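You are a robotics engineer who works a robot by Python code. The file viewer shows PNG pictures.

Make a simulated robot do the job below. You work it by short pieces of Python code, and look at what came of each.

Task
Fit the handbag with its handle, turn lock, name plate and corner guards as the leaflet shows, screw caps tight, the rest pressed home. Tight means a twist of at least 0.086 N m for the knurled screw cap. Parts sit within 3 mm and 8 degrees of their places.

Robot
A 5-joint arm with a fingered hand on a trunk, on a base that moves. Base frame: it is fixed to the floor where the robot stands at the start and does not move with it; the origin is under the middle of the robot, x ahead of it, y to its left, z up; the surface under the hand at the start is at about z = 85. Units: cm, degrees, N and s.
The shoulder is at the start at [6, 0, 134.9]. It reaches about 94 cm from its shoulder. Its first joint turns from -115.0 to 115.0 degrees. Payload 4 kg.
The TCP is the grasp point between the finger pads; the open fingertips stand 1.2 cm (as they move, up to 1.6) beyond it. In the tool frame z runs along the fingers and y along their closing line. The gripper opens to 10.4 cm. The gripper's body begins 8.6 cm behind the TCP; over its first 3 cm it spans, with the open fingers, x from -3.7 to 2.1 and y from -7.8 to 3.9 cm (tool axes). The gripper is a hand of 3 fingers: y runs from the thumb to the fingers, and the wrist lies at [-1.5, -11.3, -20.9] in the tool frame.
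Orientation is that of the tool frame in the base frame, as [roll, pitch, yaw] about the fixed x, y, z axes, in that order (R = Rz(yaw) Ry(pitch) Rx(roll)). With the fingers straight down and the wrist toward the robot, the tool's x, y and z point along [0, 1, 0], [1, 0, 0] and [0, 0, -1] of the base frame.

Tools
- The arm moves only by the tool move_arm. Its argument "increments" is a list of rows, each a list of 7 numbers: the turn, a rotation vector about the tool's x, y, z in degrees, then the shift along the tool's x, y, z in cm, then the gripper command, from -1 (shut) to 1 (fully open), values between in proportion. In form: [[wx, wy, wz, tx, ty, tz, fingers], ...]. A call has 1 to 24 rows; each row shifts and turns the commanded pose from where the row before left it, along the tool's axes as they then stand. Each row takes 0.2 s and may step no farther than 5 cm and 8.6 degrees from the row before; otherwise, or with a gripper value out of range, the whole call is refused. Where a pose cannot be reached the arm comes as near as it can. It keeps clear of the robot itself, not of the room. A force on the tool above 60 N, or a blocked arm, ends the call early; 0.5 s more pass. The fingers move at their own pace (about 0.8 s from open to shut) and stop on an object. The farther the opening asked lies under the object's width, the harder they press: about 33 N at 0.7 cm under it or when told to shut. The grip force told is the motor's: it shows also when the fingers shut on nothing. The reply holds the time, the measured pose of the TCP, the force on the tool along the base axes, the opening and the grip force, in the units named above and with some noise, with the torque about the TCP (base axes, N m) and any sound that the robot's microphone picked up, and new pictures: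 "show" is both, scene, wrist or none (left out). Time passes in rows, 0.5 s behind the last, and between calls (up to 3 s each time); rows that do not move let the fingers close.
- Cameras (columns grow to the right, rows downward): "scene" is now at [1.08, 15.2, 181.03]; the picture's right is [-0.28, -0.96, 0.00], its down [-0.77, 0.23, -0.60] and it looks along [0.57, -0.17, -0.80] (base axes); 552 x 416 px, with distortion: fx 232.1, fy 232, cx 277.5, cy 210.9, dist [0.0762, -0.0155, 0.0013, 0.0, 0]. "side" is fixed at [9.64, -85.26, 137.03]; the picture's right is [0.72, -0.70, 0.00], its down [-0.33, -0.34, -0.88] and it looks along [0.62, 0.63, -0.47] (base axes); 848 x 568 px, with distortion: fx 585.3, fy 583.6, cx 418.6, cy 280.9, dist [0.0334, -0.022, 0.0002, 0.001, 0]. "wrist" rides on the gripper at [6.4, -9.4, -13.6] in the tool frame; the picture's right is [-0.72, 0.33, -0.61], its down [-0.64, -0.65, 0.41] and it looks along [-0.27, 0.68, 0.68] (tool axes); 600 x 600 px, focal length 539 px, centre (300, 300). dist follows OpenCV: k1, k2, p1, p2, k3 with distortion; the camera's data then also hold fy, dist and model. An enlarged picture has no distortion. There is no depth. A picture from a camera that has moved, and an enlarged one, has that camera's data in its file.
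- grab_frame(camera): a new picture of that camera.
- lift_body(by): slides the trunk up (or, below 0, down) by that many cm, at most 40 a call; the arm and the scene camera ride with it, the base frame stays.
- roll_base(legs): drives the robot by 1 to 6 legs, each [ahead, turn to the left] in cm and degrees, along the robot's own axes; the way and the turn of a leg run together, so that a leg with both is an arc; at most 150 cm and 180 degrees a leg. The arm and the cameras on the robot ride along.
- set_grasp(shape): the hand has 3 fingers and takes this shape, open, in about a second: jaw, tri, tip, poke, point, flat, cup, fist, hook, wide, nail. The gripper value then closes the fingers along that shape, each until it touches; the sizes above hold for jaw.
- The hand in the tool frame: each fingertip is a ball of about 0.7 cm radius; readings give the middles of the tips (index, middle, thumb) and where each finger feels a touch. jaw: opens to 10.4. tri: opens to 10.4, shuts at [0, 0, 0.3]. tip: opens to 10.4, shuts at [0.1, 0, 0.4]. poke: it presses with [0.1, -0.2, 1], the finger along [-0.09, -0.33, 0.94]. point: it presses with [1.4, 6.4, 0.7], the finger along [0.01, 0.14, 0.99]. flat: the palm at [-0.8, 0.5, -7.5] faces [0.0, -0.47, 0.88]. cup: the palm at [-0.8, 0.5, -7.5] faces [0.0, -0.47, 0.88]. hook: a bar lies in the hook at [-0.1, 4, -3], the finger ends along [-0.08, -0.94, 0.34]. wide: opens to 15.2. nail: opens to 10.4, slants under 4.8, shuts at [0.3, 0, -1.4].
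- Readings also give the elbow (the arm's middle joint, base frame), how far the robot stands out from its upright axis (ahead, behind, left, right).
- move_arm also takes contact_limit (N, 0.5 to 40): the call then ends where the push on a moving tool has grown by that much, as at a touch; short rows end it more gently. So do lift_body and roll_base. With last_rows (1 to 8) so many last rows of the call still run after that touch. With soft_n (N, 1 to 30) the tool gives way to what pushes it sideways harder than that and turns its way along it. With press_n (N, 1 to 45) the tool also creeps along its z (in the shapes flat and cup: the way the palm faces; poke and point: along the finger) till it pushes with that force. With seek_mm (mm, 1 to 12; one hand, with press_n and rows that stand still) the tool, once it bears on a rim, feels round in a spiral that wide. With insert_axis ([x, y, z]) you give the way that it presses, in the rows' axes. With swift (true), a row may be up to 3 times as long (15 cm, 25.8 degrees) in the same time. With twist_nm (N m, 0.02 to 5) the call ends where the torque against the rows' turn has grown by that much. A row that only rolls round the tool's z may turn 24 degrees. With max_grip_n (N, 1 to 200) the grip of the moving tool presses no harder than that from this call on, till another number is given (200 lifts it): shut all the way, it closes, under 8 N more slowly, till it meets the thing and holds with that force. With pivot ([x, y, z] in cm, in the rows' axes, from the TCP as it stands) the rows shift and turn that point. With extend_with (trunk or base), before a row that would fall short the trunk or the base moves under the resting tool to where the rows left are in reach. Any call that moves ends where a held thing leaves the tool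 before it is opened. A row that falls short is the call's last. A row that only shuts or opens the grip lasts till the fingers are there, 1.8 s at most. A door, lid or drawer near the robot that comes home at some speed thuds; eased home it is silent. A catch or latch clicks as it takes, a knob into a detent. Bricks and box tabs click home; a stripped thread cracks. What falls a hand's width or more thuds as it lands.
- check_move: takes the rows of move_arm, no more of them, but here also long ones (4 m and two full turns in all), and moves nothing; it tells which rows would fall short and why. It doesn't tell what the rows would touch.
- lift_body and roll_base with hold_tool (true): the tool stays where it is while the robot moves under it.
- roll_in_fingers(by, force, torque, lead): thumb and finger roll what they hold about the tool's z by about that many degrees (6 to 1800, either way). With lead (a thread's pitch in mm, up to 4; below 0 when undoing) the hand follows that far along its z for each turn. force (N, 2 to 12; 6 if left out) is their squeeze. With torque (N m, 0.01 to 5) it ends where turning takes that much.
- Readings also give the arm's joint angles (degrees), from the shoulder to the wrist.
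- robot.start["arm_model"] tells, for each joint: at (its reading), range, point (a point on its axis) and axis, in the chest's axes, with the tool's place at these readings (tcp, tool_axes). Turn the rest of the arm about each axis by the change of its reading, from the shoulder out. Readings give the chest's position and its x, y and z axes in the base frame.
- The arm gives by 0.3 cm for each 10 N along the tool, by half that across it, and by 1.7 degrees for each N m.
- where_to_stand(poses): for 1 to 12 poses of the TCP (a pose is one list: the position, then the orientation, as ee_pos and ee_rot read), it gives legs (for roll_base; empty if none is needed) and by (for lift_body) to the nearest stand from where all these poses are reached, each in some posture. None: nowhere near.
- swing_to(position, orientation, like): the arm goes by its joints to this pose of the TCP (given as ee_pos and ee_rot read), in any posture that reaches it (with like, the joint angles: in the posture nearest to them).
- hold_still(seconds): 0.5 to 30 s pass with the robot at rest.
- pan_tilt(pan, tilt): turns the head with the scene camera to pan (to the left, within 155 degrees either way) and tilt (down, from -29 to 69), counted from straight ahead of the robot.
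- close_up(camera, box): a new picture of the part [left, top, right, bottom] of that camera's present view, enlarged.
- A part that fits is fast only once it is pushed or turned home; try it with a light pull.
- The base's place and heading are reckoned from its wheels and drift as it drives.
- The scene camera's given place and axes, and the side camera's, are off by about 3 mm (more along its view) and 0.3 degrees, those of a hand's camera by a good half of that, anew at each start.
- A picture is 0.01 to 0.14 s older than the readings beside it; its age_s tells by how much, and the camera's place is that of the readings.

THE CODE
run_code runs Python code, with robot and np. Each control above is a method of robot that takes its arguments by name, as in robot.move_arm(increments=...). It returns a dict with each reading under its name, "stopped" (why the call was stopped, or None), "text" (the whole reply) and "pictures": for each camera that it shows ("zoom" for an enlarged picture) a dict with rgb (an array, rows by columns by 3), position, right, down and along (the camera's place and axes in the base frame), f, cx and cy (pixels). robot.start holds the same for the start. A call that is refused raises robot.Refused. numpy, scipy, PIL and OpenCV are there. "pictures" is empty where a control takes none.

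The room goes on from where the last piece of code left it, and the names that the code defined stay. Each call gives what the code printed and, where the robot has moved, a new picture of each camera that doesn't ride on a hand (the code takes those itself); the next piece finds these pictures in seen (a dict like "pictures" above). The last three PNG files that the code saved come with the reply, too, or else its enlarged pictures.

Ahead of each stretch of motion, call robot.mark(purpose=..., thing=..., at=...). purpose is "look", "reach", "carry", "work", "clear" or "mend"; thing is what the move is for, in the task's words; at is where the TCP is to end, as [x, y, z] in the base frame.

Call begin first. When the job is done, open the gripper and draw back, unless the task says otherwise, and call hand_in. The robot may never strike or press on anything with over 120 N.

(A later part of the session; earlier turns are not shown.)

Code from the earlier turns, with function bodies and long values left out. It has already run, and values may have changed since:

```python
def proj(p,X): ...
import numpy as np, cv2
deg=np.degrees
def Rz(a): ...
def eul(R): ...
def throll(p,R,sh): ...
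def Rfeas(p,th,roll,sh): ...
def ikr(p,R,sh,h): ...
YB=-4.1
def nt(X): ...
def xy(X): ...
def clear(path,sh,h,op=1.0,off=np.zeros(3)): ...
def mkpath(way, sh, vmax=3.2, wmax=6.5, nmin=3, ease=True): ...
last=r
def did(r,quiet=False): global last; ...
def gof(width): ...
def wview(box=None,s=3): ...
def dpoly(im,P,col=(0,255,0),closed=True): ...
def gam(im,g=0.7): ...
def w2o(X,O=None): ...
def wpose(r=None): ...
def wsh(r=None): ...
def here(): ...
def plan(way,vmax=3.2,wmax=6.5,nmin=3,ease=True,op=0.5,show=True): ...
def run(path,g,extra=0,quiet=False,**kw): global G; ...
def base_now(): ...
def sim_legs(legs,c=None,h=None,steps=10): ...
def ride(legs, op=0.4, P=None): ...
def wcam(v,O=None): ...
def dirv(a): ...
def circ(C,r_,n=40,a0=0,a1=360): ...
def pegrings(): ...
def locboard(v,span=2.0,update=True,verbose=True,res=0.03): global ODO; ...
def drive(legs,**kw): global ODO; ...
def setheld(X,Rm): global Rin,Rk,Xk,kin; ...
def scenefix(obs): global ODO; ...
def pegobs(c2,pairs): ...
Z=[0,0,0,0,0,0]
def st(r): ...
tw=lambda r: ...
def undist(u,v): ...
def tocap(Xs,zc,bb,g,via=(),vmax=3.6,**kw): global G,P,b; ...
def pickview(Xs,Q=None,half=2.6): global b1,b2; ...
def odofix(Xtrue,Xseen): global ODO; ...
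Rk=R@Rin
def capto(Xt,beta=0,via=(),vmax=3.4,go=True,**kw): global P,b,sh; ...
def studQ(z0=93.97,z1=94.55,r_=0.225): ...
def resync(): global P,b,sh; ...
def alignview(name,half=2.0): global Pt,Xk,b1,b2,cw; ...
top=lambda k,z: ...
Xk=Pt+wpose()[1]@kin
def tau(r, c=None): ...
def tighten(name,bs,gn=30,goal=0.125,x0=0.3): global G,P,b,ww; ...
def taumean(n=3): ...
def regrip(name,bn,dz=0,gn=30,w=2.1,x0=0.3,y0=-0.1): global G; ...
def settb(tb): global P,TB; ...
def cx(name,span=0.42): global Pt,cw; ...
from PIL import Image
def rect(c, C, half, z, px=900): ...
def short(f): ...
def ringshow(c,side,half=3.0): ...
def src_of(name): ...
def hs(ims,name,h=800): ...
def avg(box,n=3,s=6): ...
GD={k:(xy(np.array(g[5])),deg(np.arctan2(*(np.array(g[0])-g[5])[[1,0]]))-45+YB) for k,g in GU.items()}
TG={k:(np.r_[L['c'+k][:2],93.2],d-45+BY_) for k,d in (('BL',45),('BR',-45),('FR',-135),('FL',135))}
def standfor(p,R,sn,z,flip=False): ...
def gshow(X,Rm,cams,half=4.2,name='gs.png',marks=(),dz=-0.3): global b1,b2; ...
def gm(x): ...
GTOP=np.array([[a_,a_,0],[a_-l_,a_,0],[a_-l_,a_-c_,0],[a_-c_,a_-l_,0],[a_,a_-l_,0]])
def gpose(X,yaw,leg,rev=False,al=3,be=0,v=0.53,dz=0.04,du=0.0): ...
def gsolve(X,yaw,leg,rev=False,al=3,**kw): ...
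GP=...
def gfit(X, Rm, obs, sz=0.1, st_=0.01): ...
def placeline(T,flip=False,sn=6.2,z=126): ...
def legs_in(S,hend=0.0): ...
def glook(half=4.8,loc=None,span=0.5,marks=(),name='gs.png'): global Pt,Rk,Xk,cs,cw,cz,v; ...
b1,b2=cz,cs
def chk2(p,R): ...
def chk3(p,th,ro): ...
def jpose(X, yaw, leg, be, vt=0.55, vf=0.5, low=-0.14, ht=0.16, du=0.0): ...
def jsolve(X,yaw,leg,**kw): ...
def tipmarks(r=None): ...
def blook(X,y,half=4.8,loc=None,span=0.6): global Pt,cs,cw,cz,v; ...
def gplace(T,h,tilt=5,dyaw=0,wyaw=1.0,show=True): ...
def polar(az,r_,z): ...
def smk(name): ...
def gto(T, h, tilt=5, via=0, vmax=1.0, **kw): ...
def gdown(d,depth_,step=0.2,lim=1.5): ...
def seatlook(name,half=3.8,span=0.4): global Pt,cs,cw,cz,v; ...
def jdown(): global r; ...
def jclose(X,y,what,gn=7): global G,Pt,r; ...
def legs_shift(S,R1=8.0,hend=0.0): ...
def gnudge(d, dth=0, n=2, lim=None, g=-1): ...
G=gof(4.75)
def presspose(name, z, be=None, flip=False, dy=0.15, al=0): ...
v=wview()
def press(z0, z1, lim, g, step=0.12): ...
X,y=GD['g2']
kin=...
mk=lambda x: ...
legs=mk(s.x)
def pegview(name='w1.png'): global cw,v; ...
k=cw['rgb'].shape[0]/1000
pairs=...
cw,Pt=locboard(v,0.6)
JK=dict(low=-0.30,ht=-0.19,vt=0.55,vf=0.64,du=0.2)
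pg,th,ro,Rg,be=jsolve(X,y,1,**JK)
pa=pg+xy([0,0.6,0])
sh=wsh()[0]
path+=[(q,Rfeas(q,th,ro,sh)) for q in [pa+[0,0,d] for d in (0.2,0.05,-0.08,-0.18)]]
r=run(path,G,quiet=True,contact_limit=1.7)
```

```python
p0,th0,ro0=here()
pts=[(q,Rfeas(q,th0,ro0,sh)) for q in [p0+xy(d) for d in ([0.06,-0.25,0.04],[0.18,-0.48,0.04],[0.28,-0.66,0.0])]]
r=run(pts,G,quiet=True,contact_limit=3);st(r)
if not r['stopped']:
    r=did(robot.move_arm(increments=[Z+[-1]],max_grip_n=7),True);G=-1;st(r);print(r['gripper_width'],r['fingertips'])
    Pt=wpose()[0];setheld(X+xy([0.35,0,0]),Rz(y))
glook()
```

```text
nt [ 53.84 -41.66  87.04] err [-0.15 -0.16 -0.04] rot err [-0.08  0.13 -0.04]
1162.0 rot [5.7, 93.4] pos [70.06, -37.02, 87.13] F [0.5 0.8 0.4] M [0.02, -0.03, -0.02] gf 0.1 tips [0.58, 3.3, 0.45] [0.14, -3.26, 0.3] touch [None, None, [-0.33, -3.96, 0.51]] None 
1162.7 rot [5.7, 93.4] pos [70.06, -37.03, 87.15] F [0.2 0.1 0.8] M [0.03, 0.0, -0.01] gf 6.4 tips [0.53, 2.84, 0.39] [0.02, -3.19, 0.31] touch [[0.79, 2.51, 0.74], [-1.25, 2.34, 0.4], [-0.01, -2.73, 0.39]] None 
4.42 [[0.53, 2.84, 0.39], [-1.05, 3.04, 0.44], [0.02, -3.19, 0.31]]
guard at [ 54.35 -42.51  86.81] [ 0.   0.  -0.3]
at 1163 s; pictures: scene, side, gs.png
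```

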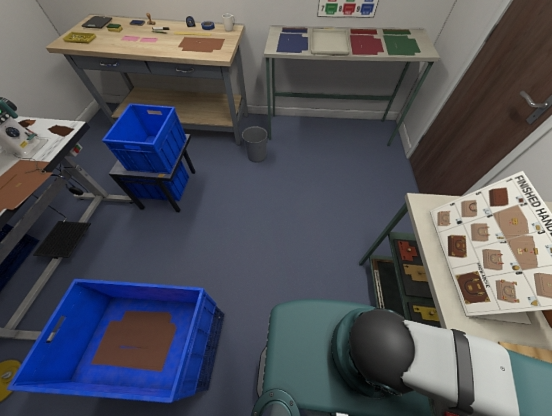

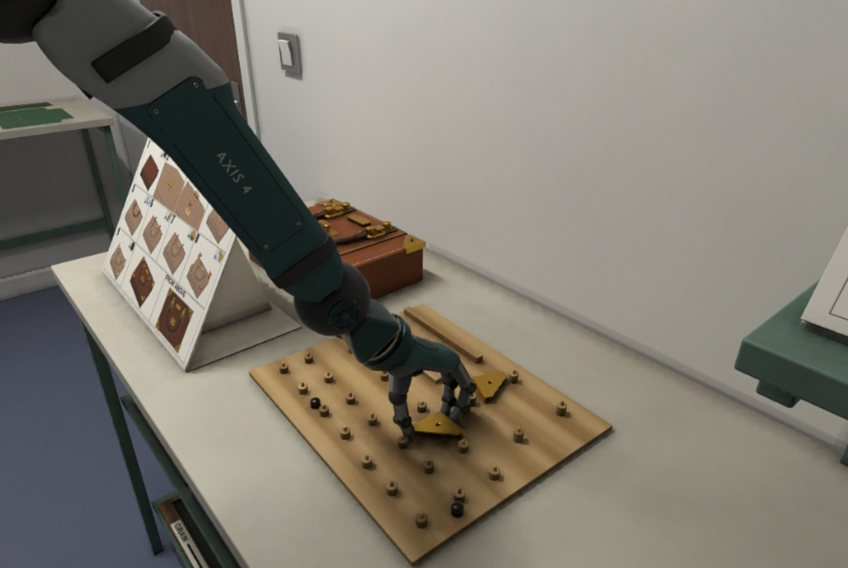

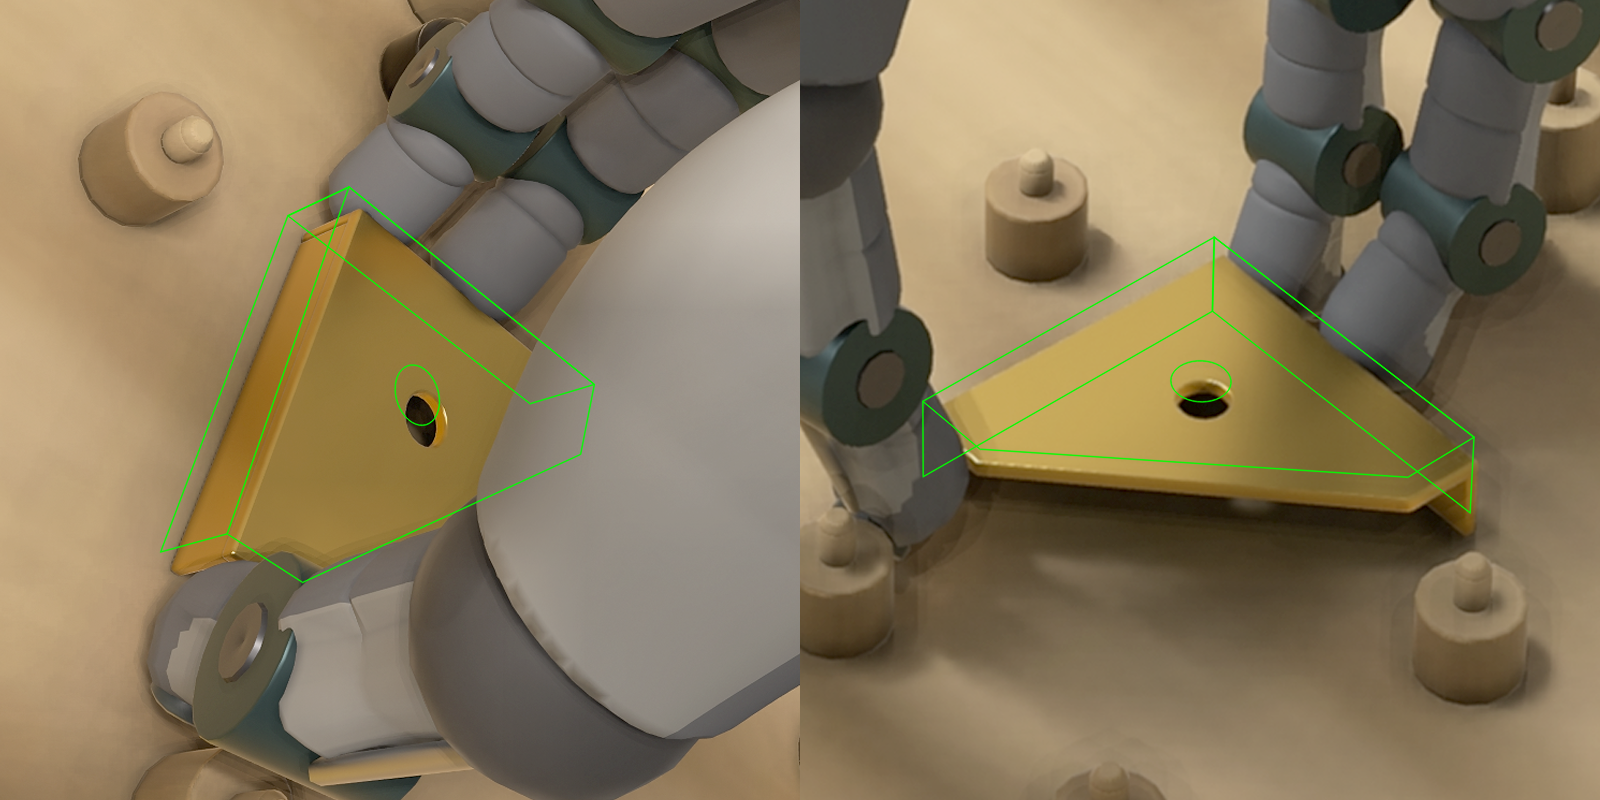

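```python
for n in ['gfit','setheld','glook','blook','gshow','gplace','gto','gdown','gnudge','seatlook','placeline','legs_in','legs_shift','ride','drive','jsolve','jpose','jdown','jclose']:
    try:
        print(src_of(n))
    except Exception as e:
        print(n,'ERR',e)
```

```text
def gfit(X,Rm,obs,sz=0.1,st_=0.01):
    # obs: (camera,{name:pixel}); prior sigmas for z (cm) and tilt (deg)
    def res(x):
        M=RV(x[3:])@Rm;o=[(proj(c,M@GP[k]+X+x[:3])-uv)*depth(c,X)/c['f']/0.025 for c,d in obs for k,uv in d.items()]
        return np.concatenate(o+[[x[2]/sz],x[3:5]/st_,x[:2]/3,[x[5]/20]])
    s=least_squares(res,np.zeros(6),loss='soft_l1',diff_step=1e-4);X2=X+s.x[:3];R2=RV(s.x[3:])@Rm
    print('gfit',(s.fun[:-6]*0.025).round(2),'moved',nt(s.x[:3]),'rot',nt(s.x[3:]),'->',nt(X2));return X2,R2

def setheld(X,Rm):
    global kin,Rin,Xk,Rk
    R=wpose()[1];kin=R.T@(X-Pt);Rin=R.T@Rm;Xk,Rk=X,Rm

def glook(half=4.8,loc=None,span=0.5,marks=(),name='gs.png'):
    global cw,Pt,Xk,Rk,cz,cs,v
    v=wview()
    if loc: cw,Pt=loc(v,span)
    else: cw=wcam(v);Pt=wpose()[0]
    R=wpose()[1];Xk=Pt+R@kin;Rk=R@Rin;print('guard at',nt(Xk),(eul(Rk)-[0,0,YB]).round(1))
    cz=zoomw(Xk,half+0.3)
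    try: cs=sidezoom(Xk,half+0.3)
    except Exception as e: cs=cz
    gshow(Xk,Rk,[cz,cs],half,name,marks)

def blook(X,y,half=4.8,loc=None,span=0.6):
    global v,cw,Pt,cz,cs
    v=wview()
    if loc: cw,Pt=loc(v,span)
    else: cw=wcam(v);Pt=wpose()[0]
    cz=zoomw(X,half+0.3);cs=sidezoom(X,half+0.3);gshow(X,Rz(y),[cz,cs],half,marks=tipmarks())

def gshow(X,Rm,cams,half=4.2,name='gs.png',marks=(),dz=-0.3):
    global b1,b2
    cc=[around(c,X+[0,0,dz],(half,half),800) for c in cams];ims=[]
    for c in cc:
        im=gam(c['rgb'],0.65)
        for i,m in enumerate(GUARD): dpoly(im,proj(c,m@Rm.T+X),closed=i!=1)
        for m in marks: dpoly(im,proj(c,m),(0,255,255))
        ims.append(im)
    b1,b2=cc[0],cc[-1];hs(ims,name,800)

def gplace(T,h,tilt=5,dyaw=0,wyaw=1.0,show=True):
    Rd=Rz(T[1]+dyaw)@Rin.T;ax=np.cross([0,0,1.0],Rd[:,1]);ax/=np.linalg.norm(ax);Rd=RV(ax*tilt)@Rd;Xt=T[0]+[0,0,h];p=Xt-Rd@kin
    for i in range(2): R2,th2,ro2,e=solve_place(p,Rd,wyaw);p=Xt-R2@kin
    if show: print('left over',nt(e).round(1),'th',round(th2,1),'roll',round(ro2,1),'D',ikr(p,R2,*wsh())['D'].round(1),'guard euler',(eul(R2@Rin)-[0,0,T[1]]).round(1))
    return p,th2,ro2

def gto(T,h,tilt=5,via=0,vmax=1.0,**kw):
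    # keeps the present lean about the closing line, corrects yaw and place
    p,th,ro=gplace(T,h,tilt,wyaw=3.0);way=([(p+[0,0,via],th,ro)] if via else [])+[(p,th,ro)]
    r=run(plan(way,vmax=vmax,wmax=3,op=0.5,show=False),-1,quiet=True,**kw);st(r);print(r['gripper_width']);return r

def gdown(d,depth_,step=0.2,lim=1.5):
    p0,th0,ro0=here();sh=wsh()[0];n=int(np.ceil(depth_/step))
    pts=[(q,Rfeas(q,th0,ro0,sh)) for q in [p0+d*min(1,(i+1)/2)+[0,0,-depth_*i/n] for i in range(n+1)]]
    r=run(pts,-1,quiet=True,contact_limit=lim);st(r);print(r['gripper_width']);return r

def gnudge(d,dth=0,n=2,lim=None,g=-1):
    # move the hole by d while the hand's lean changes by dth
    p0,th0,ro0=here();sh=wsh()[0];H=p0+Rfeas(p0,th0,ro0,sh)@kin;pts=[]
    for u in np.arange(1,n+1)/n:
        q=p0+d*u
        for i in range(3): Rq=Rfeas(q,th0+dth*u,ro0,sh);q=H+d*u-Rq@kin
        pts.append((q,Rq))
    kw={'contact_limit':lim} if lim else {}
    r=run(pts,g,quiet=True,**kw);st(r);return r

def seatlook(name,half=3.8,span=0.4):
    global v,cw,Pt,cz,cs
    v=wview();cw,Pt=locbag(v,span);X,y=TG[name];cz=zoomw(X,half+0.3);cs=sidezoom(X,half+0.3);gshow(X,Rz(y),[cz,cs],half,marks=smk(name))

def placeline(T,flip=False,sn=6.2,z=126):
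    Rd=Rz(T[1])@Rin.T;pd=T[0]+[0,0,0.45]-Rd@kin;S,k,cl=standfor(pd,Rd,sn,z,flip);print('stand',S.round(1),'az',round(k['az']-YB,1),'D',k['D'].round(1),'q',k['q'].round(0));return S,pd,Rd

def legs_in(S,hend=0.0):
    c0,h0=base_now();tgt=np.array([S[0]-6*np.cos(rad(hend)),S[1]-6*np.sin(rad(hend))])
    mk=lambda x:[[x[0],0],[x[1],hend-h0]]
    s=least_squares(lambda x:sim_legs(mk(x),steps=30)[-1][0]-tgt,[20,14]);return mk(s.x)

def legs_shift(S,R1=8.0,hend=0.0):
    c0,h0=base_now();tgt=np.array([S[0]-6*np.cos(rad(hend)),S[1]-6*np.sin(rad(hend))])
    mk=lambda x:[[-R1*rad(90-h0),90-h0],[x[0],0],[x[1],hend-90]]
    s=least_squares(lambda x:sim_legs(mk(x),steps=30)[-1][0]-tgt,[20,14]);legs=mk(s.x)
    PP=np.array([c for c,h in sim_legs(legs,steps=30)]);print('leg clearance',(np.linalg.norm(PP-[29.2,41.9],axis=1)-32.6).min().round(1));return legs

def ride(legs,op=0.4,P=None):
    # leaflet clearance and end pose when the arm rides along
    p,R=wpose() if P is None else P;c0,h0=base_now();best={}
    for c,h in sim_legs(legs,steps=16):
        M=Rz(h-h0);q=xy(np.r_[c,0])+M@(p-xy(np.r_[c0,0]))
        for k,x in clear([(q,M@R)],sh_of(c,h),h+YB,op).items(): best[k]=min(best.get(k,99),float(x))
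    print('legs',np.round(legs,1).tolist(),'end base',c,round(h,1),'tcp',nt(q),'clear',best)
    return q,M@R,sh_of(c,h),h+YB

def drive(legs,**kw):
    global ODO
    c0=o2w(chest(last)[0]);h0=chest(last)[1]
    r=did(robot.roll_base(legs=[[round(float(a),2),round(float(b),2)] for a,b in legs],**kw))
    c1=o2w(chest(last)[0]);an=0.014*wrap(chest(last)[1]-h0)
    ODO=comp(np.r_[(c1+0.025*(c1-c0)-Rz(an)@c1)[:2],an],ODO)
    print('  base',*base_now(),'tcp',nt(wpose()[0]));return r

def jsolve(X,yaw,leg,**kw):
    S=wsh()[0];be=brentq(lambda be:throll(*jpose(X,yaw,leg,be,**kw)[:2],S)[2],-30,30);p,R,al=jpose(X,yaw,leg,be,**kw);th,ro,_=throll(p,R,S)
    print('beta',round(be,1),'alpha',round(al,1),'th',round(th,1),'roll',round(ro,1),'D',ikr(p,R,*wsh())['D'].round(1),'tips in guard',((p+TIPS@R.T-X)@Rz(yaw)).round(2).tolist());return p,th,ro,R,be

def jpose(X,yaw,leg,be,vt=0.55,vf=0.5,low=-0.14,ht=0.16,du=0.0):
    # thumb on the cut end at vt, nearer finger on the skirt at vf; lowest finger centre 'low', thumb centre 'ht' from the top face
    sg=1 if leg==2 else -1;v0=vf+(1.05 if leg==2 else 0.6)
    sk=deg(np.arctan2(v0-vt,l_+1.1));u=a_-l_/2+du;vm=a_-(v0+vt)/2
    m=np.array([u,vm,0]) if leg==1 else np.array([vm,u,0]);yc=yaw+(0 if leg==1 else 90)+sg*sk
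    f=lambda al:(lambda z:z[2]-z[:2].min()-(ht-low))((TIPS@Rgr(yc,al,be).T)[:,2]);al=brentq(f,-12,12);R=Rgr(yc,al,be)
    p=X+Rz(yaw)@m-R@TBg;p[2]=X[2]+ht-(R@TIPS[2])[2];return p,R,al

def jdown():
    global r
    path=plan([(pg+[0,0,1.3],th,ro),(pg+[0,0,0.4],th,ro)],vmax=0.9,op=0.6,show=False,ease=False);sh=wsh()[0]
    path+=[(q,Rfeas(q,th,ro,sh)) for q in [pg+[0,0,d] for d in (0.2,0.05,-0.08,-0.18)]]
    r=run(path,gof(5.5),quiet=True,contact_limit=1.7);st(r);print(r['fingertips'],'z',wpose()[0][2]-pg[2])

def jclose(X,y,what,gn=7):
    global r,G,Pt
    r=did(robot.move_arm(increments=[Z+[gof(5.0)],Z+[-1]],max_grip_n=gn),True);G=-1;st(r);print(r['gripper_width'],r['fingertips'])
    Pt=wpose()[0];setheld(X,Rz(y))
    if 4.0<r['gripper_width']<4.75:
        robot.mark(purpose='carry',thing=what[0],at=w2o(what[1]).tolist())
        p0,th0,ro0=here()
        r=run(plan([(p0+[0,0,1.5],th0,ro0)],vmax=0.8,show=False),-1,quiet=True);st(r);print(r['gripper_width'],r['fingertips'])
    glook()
at 1163 s; pictures: none, as the robot has not moved
```

```python
for n in ['plan','run','here','wpose','Rfeas','Rgr','throll','ikr','standfor','solve_place','clear','st','locboard','locbag','wview','wcam','resync','goP','tocap','capto','capgrasp','pose_at','lean_at']:
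    try:
        print(src_of(n))
    except Exception as e:
        print(n,'ERR',e)
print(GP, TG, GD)
glook()
```

```text
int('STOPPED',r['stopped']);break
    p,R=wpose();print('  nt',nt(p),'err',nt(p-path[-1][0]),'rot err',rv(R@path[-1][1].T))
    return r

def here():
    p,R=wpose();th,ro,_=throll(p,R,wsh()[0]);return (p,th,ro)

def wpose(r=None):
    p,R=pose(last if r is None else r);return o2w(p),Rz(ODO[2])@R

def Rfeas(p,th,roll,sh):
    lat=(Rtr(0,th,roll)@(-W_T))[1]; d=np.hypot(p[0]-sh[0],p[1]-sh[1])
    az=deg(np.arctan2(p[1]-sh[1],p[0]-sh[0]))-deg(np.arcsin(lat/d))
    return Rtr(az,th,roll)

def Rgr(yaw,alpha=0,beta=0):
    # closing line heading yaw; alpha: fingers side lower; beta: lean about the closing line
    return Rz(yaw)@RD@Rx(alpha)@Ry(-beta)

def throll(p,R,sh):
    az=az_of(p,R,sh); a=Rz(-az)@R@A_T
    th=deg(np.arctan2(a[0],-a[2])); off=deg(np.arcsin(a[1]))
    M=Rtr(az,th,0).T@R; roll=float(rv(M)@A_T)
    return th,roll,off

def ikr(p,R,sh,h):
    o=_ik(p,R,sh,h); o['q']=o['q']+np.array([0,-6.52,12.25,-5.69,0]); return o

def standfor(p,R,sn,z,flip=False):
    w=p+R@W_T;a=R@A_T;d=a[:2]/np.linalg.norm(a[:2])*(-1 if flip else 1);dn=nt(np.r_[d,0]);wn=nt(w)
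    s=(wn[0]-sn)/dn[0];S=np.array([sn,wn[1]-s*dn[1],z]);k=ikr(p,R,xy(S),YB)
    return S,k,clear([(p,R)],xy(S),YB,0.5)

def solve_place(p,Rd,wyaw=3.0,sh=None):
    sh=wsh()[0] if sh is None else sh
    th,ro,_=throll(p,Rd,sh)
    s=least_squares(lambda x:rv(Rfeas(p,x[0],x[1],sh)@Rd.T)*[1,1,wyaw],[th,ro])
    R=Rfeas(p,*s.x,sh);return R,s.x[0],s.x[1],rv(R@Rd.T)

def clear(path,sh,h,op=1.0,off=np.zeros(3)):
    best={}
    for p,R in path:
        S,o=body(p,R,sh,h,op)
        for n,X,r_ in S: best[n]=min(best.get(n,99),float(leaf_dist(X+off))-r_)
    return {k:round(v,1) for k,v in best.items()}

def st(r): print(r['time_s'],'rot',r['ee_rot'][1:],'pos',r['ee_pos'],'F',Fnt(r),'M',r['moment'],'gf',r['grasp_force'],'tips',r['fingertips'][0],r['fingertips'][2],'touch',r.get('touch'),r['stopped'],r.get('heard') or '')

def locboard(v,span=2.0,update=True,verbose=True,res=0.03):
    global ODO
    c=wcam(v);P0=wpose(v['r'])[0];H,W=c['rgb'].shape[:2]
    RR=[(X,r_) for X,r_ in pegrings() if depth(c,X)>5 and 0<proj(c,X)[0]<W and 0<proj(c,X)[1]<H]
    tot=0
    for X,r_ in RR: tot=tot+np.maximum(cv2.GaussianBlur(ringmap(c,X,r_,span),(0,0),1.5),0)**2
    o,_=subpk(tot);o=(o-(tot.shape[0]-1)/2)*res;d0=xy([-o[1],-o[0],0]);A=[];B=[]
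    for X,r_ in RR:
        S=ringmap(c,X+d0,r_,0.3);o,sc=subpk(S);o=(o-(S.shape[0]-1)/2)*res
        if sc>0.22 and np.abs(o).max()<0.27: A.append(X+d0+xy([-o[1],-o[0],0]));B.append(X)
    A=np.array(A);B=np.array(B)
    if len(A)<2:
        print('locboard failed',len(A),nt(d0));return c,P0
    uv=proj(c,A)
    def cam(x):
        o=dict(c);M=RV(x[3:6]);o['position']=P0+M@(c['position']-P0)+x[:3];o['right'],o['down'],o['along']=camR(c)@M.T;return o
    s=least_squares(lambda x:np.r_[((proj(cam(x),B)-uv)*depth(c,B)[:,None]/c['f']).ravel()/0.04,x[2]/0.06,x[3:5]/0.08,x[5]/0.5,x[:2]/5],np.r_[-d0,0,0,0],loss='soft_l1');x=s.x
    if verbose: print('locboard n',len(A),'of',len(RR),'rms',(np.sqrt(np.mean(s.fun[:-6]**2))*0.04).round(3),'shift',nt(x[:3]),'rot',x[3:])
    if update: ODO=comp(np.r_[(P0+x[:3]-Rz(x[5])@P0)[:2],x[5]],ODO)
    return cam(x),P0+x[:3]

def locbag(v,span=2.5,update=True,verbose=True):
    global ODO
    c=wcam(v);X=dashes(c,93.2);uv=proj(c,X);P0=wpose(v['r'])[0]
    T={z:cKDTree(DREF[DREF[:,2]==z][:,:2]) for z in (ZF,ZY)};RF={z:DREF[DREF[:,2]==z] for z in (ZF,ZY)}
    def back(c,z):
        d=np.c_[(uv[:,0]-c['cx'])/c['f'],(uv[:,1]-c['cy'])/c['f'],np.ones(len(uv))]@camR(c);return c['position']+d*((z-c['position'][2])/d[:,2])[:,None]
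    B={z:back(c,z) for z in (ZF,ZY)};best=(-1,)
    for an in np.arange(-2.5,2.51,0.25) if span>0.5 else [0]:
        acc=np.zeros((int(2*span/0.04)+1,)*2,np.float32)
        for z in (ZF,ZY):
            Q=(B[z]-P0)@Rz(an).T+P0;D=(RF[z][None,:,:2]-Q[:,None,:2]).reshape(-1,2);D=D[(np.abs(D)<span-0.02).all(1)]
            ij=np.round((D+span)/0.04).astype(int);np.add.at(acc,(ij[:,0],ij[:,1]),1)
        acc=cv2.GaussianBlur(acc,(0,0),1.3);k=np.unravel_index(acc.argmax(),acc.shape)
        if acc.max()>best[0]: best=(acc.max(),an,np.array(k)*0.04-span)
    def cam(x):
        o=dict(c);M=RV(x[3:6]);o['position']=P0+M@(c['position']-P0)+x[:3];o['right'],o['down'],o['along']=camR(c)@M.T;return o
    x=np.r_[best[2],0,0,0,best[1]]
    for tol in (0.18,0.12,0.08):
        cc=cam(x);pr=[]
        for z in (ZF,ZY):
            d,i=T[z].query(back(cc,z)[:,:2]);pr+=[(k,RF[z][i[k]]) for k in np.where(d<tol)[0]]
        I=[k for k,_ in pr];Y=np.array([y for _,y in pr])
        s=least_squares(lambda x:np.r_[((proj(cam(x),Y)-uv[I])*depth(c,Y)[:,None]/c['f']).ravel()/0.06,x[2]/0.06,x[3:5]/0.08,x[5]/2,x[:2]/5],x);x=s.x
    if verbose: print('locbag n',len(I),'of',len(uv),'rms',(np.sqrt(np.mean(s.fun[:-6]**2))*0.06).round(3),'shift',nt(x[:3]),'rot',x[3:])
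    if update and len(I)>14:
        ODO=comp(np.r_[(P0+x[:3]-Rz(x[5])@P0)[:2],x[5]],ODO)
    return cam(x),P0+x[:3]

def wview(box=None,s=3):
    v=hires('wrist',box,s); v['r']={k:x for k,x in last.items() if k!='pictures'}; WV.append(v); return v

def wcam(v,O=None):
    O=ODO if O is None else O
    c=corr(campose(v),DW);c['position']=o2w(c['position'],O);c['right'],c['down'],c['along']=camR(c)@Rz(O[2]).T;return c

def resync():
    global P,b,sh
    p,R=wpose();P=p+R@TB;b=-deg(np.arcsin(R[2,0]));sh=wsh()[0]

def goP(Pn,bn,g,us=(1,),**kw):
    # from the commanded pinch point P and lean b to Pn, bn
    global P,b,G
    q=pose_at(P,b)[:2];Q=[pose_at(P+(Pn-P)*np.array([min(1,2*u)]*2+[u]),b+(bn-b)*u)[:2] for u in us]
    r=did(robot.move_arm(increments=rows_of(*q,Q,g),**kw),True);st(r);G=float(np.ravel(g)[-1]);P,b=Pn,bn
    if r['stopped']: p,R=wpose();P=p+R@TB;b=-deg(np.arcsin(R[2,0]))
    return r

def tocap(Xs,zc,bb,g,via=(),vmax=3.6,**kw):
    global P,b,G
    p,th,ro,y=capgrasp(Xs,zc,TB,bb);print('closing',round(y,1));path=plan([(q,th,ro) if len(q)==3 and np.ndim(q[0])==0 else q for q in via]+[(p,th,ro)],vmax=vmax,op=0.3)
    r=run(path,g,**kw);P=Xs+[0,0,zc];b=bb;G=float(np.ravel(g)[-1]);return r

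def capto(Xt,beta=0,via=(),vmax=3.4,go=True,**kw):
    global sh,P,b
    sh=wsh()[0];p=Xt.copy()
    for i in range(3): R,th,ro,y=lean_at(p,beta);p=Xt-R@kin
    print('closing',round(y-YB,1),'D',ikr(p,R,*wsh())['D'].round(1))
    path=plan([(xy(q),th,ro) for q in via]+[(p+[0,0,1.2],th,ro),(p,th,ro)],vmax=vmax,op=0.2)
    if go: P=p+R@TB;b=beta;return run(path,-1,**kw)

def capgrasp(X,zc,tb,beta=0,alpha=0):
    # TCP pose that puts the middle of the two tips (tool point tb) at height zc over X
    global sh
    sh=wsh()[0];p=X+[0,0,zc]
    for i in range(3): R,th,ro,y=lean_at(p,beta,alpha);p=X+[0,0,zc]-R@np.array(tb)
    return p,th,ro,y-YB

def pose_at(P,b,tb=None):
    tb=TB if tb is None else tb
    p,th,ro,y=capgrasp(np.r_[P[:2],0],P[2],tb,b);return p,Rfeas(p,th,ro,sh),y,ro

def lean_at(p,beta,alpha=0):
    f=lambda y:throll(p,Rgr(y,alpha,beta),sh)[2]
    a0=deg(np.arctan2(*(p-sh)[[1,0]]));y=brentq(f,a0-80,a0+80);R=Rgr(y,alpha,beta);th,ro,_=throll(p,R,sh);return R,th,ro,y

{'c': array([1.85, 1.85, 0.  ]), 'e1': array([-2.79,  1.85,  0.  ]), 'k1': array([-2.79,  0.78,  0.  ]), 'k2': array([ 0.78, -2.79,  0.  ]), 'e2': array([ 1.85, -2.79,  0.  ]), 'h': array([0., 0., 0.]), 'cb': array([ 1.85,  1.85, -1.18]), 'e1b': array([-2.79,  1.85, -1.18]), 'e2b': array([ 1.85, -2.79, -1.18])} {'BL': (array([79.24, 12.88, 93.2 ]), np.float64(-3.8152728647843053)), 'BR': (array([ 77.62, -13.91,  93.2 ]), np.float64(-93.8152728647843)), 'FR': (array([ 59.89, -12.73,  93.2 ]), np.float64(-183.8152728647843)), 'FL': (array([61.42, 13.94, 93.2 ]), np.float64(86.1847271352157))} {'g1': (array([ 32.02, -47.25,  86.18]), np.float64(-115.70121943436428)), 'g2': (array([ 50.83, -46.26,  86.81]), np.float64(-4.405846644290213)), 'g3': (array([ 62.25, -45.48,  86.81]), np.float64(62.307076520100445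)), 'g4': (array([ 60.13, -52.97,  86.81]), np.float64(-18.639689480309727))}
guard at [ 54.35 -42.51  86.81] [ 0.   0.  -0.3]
at 1163 s; pictures: gs.png
```

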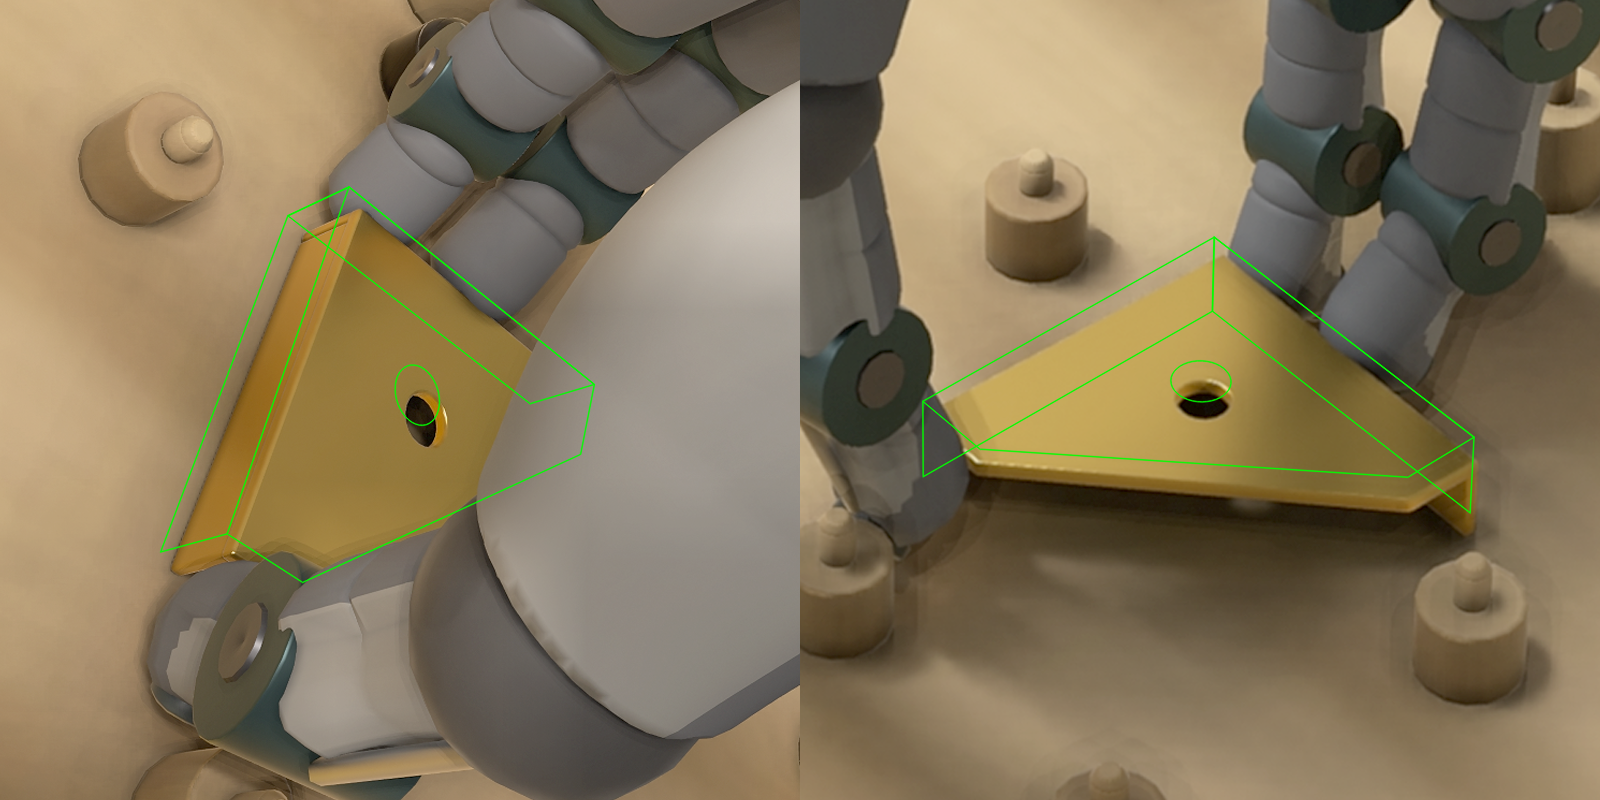

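```python
Xh,Rh=gfit(Xk,Rk,[(b1,{'c':(361,209),'e1':(233,554),'e1b':(172,572),'h':(426,419)})],sz=0.05)
setheld(Xh,Rh);print(kin,eul(Rh)-[0,0,YB])
print(src_of('plan'));print(src_of('run'));print(src_of('body'))
robot.mark(purpose='carry',thing='corner guard',at=w2o(TG['FR'][0]).tolist())
p0,th0,ro0=here()
r=run(plan([(p0+[0,0,1.6],th0,ro0)],vmax=0.8,show=False),-1,quiet=True);st(r);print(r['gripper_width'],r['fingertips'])
glook()
```

```text
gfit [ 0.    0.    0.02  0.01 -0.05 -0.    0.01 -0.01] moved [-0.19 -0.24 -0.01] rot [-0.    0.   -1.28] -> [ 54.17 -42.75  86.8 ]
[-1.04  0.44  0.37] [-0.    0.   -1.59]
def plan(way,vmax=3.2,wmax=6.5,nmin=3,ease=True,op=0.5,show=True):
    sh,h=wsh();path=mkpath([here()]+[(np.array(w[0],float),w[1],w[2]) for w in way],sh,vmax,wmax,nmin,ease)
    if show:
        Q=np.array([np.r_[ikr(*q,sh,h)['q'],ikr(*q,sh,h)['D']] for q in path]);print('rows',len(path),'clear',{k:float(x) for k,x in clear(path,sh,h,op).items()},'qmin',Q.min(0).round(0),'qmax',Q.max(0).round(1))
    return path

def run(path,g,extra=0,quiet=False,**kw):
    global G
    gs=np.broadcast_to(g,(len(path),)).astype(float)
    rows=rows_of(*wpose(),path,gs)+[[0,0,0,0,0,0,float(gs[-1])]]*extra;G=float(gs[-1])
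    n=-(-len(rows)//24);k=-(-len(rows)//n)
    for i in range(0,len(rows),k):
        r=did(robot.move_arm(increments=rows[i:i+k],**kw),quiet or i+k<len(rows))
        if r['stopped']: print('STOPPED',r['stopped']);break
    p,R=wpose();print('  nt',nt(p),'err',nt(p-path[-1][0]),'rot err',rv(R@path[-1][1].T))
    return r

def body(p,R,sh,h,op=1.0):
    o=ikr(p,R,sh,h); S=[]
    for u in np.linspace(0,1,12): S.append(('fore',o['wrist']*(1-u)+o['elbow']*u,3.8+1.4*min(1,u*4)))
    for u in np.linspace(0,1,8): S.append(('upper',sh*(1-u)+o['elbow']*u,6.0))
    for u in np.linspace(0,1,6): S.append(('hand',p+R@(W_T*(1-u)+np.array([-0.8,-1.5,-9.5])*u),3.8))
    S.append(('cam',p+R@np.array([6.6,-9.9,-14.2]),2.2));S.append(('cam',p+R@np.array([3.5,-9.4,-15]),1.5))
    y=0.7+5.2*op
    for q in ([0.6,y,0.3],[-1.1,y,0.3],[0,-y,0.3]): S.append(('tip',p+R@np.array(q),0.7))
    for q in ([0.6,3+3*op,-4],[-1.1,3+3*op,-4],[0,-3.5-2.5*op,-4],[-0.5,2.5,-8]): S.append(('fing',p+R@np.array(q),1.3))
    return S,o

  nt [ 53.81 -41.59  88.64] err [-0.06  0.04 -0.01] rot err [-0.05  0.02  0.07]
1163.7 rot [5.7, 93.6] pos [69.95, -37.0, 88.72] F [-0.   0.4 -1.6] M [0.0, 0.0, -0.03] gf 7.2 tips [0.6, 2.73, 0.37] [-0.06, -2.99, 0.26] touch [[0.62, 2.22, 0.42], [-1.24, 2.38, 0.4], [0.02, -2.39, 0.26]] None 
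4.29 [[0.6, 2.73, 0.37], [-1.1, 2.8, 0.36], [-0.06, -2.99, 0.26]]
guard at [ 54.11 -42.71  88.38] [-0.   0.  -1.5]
at 1164 s; pictures: scene, side, gs.png
```

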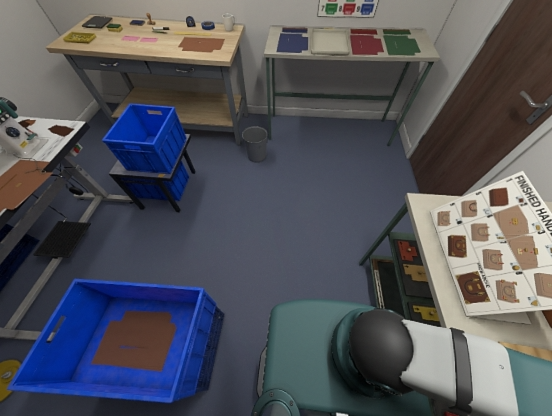

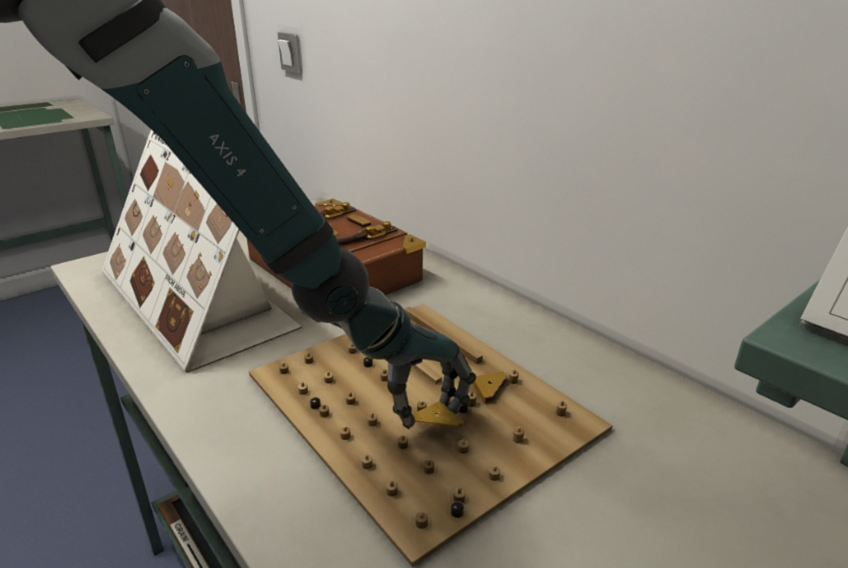

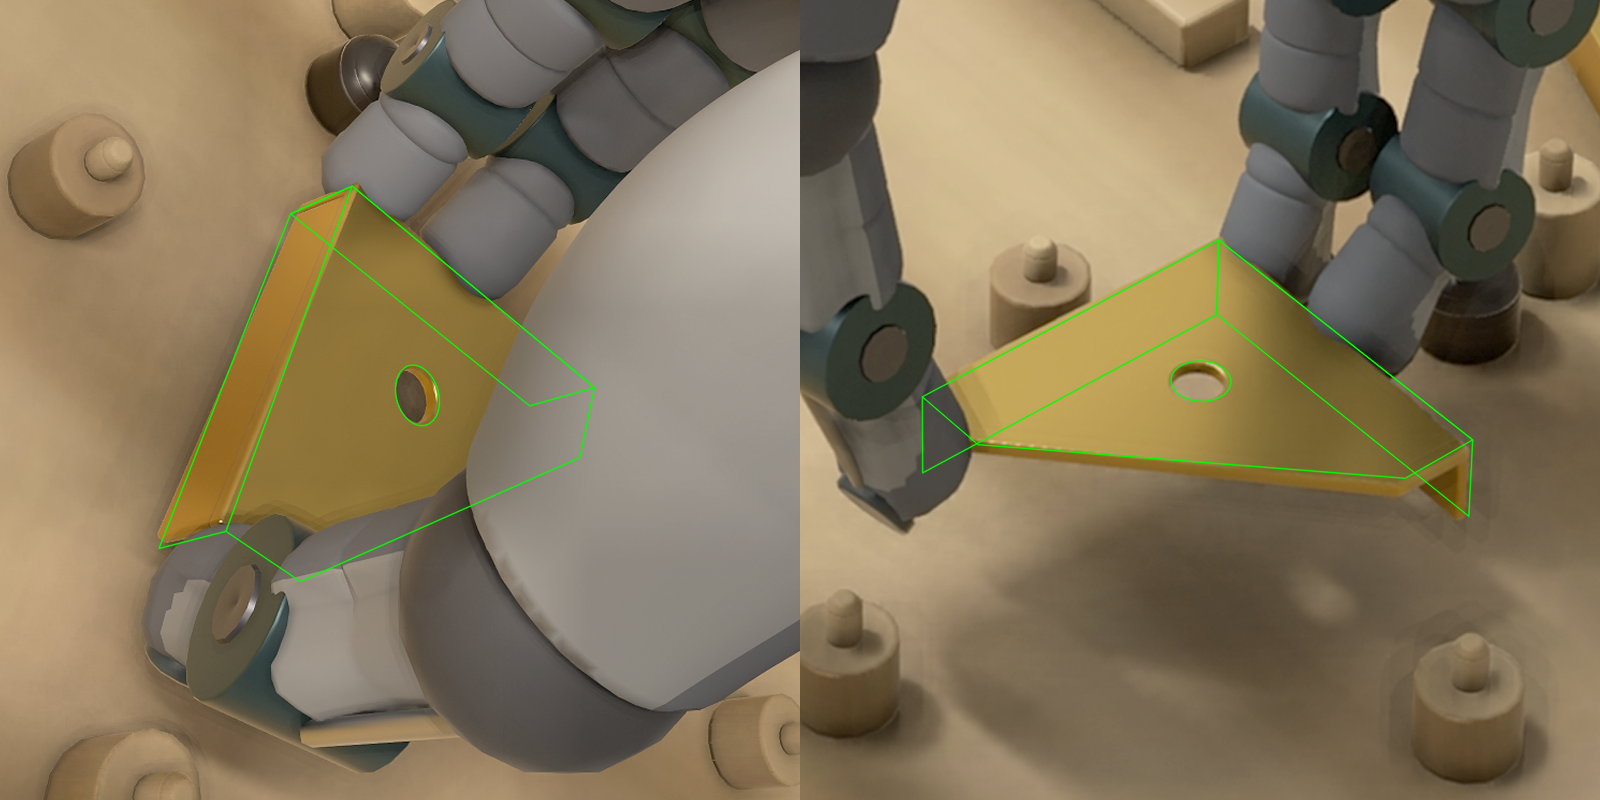

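```python
print(src_of('mkpath'));print(src_of('polar'));print(src_of('sim_legs'));print(src_of('wsh'));print(src_of('base_now'));print(src_of('leaf_dist'))
for z in (122,124,126):
    S,pd,Rd=placeline(TG['FR'],True,6.2,z);print(standfor(pd,Rd,6.2,z,True)[2], throll(pd,Rd,xy(S)))
print(nt(pd),eul(Rd),base_now(),wsh(),last['joints'] if 'joints' in last else last.keys())
legs=legs_in(S);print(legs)
PP=sim_legs(legs,steps=12)
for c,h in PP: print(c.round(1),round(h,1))
```

```text
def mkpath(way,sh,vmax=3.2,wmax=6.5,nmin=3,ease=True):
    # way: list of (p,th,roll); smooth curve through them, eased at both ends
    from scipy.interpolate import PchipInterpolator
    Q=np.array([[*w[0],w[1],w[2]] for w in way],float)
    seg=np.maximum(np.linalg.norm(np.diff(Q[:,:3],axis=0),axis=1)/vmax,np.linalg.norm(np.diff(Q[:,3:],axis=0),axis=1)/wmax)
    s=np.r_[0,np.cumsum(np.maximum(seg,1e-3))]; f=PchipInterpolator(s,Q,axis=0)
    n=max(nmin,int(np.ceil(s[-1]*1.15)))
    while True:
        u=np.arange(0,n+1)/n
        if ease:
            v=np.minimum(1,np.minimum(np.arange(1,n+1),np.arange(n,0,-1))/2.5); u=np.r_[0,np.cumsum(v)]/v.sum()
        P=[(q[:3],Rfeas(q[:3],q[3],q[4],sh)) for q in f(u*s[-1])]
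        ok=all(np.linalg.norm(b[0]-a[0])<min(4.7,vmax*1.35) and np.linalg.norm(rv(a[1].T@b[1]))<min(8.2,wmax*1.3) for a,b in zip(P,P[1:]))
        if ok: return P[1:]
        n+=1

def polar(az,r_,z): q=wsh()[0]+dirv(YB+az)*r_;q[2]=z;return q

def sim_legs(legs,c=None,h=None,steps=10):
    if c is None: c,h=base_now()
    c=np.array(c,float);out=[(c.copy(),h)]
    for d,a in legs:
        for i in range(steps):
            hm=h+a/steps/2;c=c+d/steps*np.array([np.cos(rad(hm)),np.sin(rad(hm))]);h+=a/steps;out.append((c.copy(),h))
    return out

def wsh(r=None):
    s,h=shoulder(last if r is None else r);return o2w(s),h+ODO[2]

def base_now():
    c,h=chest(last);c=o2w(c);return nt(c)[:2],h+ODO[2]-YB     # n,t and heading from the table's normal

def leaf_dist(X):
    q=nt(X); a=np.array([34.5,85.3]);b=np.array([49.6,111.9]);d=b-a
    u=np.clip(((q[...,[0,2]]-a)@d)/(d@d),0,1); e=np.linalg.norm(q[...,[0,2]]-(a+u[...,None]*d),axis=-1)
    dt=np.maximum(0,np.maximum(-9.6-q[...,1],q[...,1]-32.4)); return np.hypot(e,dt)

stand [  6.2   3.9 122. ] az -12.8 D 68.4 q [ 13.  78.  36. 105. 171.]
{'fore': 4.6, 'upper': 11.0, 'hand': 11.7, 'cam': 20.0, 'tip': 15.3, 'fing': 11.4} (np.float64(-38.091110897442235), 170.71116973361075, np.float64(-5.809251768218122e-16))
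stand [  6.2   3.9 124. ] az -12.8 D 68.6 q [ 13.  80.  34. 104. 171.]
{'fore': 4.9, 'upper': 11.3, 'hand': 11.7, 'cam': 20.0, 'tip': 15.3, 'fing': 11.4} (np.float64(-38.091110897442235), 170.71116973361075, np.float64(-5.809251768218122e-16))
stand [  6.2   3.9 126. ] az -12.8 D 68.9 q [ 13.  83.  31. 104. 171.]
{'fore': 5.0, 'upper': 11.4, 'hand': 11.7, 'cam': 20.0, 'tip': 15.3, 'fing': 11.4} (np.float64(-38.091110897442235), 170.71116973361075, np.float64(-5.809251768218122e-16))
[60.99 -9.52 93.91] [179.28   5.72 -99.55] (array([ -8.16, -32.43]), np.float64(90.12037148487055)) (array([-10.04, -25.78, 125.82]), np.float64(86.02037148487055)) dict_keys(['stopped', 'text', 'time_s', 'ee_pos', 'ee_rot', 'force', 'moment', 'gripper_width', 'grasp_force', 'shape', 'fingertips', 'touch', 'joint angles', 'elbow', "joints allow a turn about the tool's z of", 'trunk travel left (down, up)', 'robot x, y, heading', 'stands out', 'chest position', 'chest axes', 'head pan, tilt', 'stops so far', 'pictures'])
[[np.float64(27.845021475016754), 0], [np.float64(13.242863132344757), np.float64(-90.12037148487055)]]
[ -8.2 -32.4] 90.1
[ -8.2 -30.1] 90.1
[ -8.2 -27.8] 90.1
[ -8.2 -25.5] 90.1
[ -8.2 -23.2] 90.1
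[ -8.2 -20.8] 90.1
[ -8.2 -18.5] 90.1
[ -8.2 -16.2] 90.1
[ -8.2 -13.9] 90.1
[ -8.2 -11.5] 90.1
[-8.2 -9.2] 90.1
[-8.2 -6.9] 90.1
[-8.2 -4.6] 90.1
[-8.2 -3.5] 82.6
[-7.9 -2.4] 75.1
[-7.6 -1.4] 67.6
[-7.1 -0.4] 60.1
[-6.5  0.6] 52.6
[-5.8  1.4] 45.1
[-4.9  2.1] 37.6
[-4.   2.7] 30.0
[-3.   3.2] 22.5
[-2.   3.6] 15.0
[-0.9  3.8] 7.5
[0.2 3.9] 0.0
at 1164 s; pictures: none, as the robot has not moved
```

```python
S=np.array([6.2,4.3,124.]);legs=legs_in(S)
p0,th0,ro0=here();q=polar(-18,44,101)
path1=plan([(p0+[0,0,4],th0,ro0),(polar(-16.5,56,98),th0-3,ro0),(q,th0-8,ro0)],vmax=3.0)
P1=path1[-1];e=ride(legs,0.5,P1);print(nt(e[0]),ikr(*P1,*wsh())['q'])
sh2,h2=e[2],e[3]
def pol2(az,r_,z,sh=None):
    q=(sh2 if sh is None else sh)+dirv(YB+az)*r_;q[2]=z;return q
pf=pd+[0,0,4];thf,rof,_=throll(pf,Rd,sh2)
way=[(e[0],th0-8,ro0),(pol2(-80,45,103),12,45),(pol2(-50,48,104),-15,110),(pol2(-28,53,102),-33,160),(pf,thf+3,rof)]
path=mkpath(way,sh2,3.4,6.5,3,True)
Q=np.array([np.r_[ikr(*q,sh2,h2)['q'],ikr(*q,sh2,h2)['D']] for q in path]);print(len(path),clear(path,sh2,h2,0.5))
for q,k in zip(path[::2],Q[::2]): print(nt(q[0]),k.round(0),round(deg(np.arccos(-q[1][2,2])),0))
```

```text
rows 11 clear {'fore': 26.4, 'upper': 40.2, 'hand': 26.6, 'cam': 20.6, 'tip': 30.3, 'fing': 29.8} qmin [105.  26.  90.  -8.  -9.  36.] qmax [109.3  59.7 131.1  -5.2  -9.3  54.4]
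legs [[28.3, 0.0], [13.2, -90.1]] end base [0.2 4.3] 0.0 tcp [ -7.48 -37.52 101.  ] clear {'fore': 23.0, 'upper': 38.6, 'hand': 9.9, 'cam': 19.1, 'tip': 5.0, 'fing': 4.9}
[ -7.48 -37.52 101.  ] [109.31  26.11 131.13  -7.29  -9.28]
37 {'fore': 9.6, 'upper': 16.7, 'hand': 7.0, 'cam': 18.3, 'tip': 9.5, 'fing': 6.5}
[ -6.55 -37.77 101.1 ] [108.  26. 131.  -6.  -7.  36.] 8.0
[ -2.4  -38.76 101.56] [104.  26. 129.  -1.   3.  37.] 11.0
[  2.11 -39.55 102.02] [ 98.  26. 127.   5.  14.  38.] 16.0
[  6.51 -40.01 102.44] [ 93.  26. 124.  11.  25.  39.] 21.0
[ 10.8  -40.14 102.79] [ 88.  27. 122.  17.  37.  40.] 26.0
[ 14.97 -39.93 103.06] [ 83.  28. 119.  22.  48.  42.] 30.0
[ 19.  -39.3 103.3] [ 78.  29. 116.  28.  58.  43.] 34.0
[ 22.93 -38.27 103.52] [ 73.  30. 113.  35.  69.  45.] 36.0
[ 26.76 -36.95 103.72] [ 68.  32. 110.  41.  80.  46.] 37.0
[ 30.52 -35.41 103.88] [ 63.  33. 106.  48.  91.  48.] 37.0
[ 34.24 -33.75 103.98] [ 57.  36. 101.  55. 102.  50.] 36.0
[ 37.94 -32.05 103.99] [ 52.  39.  96.  61. 113.  52.] 34.0
[ 41.54 -30.03 103.82] [ 47.  43.  90.  69. 125.  55.] 30.0
[ 45.06 -27.59 103.44] [ 41.  47.  82.  76. 137.  57.] 24.0
[ 48.53 -24.75 102.89] [ 35.  52.  75.  83. 149.  60.] 18.0
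[ 52.01 -21.55 102.21] [ 29.  57.  67.  89. 158.  62.] 13.0
[ 55.49 -17.71 101.15] [ 24.  62.  59.  93. 164.  64.] 10.0
[ 58.93 -12.77  99.23] [ 17.  69.  50.  96. 169.  66.] 7.0
[60.99 -9.52 97.91] [ 13.  73.  43.  99. 170.  67.] 6.0
at 1164 s; pictures: none, as the robot has not moved
```

```python
robot.mark(purpose='carry',thing='corner guard',at=w2o(TG['FR'][0]).tolist())
q=polar(-17.5,45,104)
path1=plan([(p0+[0,0,4],th0,ro0),(polar(-16.5,56,99),th0-1,ro0),(q,th0-2,ro0)],vmax=3.0)
e=ride(legs,0.5,path1[-1])
r=run(path1,-1,quiet=True);st(r);print(r['gripper_width'])
if 4.0<r['gripper_width']<4.6:
    legs=legs_in(S);r=drive(legs);print(r['gripper_width'],r['touch'],r['joint angles'],wsh())
```

```text
rows 11 clear {'fore': 26.4, 'upper': 40.2, 'hand': 26.6, 'cam': 20.6, 'tip': 30.3, 'fing': 29.8} qmin [105.  22.  90. -11.  -9.  34.] qmax [108.8  59.7 133.7  -5.3  -9.3  54.4]
legs [[28.3, 0.0], [13.2, -90.1]] end base [0.2 4.3] 0.0 tcp [ -7.42 -38.59 104.  ] clear {'fore': 24.9, 'upper': 38.6, 'hand': 11.2, 'cam': 20.4, 'tip': 5.6, 'fing': 5.9}
  nt [ 34.74 -40.06 103.88] err [-0.   -0.09 -0.12] rot err [ 0.15 -0.16 -0.33]
1166.4 rot [5.2, 89.4] pos [50.94, -39.1, 103.89] F [ 0.1 -0.5 -1. ] M [-0.01, 0.02, -0.03] gf 7.0 tips [0.6, 2.73, 0.37] [-0.03, -3.05, 0.31] touch [[0.56, 2.23, 0.43], [-1.19, 2.39, 0.36], [-0.06, -2.45, 0.28]] None 
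4.27
t 1172.0 pos [10.18, -46.02, 103.91] rot [-178.7, 5.3, 0.6] F [-0.1, 0.4, -0.9] M [0.0, 0.01, -0.03] w 4.17 gf 7.1 stop None
  q [108.9, 22.2, 0.0, 133.7, 0.0, -11.9, -9.0] base [8.7, -2.51, 12.3] chest [8.48, -2.48, 125.91] 12.19 tips [[0.6, 2.73, 0.37], [-1.1, 2.8, 0.36], [-0.06, -2.8, 0.33]] {'touch': [[0.63, 2.32, 0.34], [-1.22, 2.42, 0.36], [-0.04, -2.4, 0.28]], 'stops so far': 3}
  base [0.09 4.82] 0.09328908942765146 tcp [ -7.46 -38.09 103.88]
4.17 [[0.63, 2.32, 0.34], [-1.22, 2.42, 0.36], [-0.04, -2.4, 0.28]] [108.9, 22.2, 0.0, 133.7, 0.0, -11.9, -9.0] (array([  6.41,   4.38, 125.91]), np.float64(-4.006710910572348))
at 1172 s; pictures: scene, side
```

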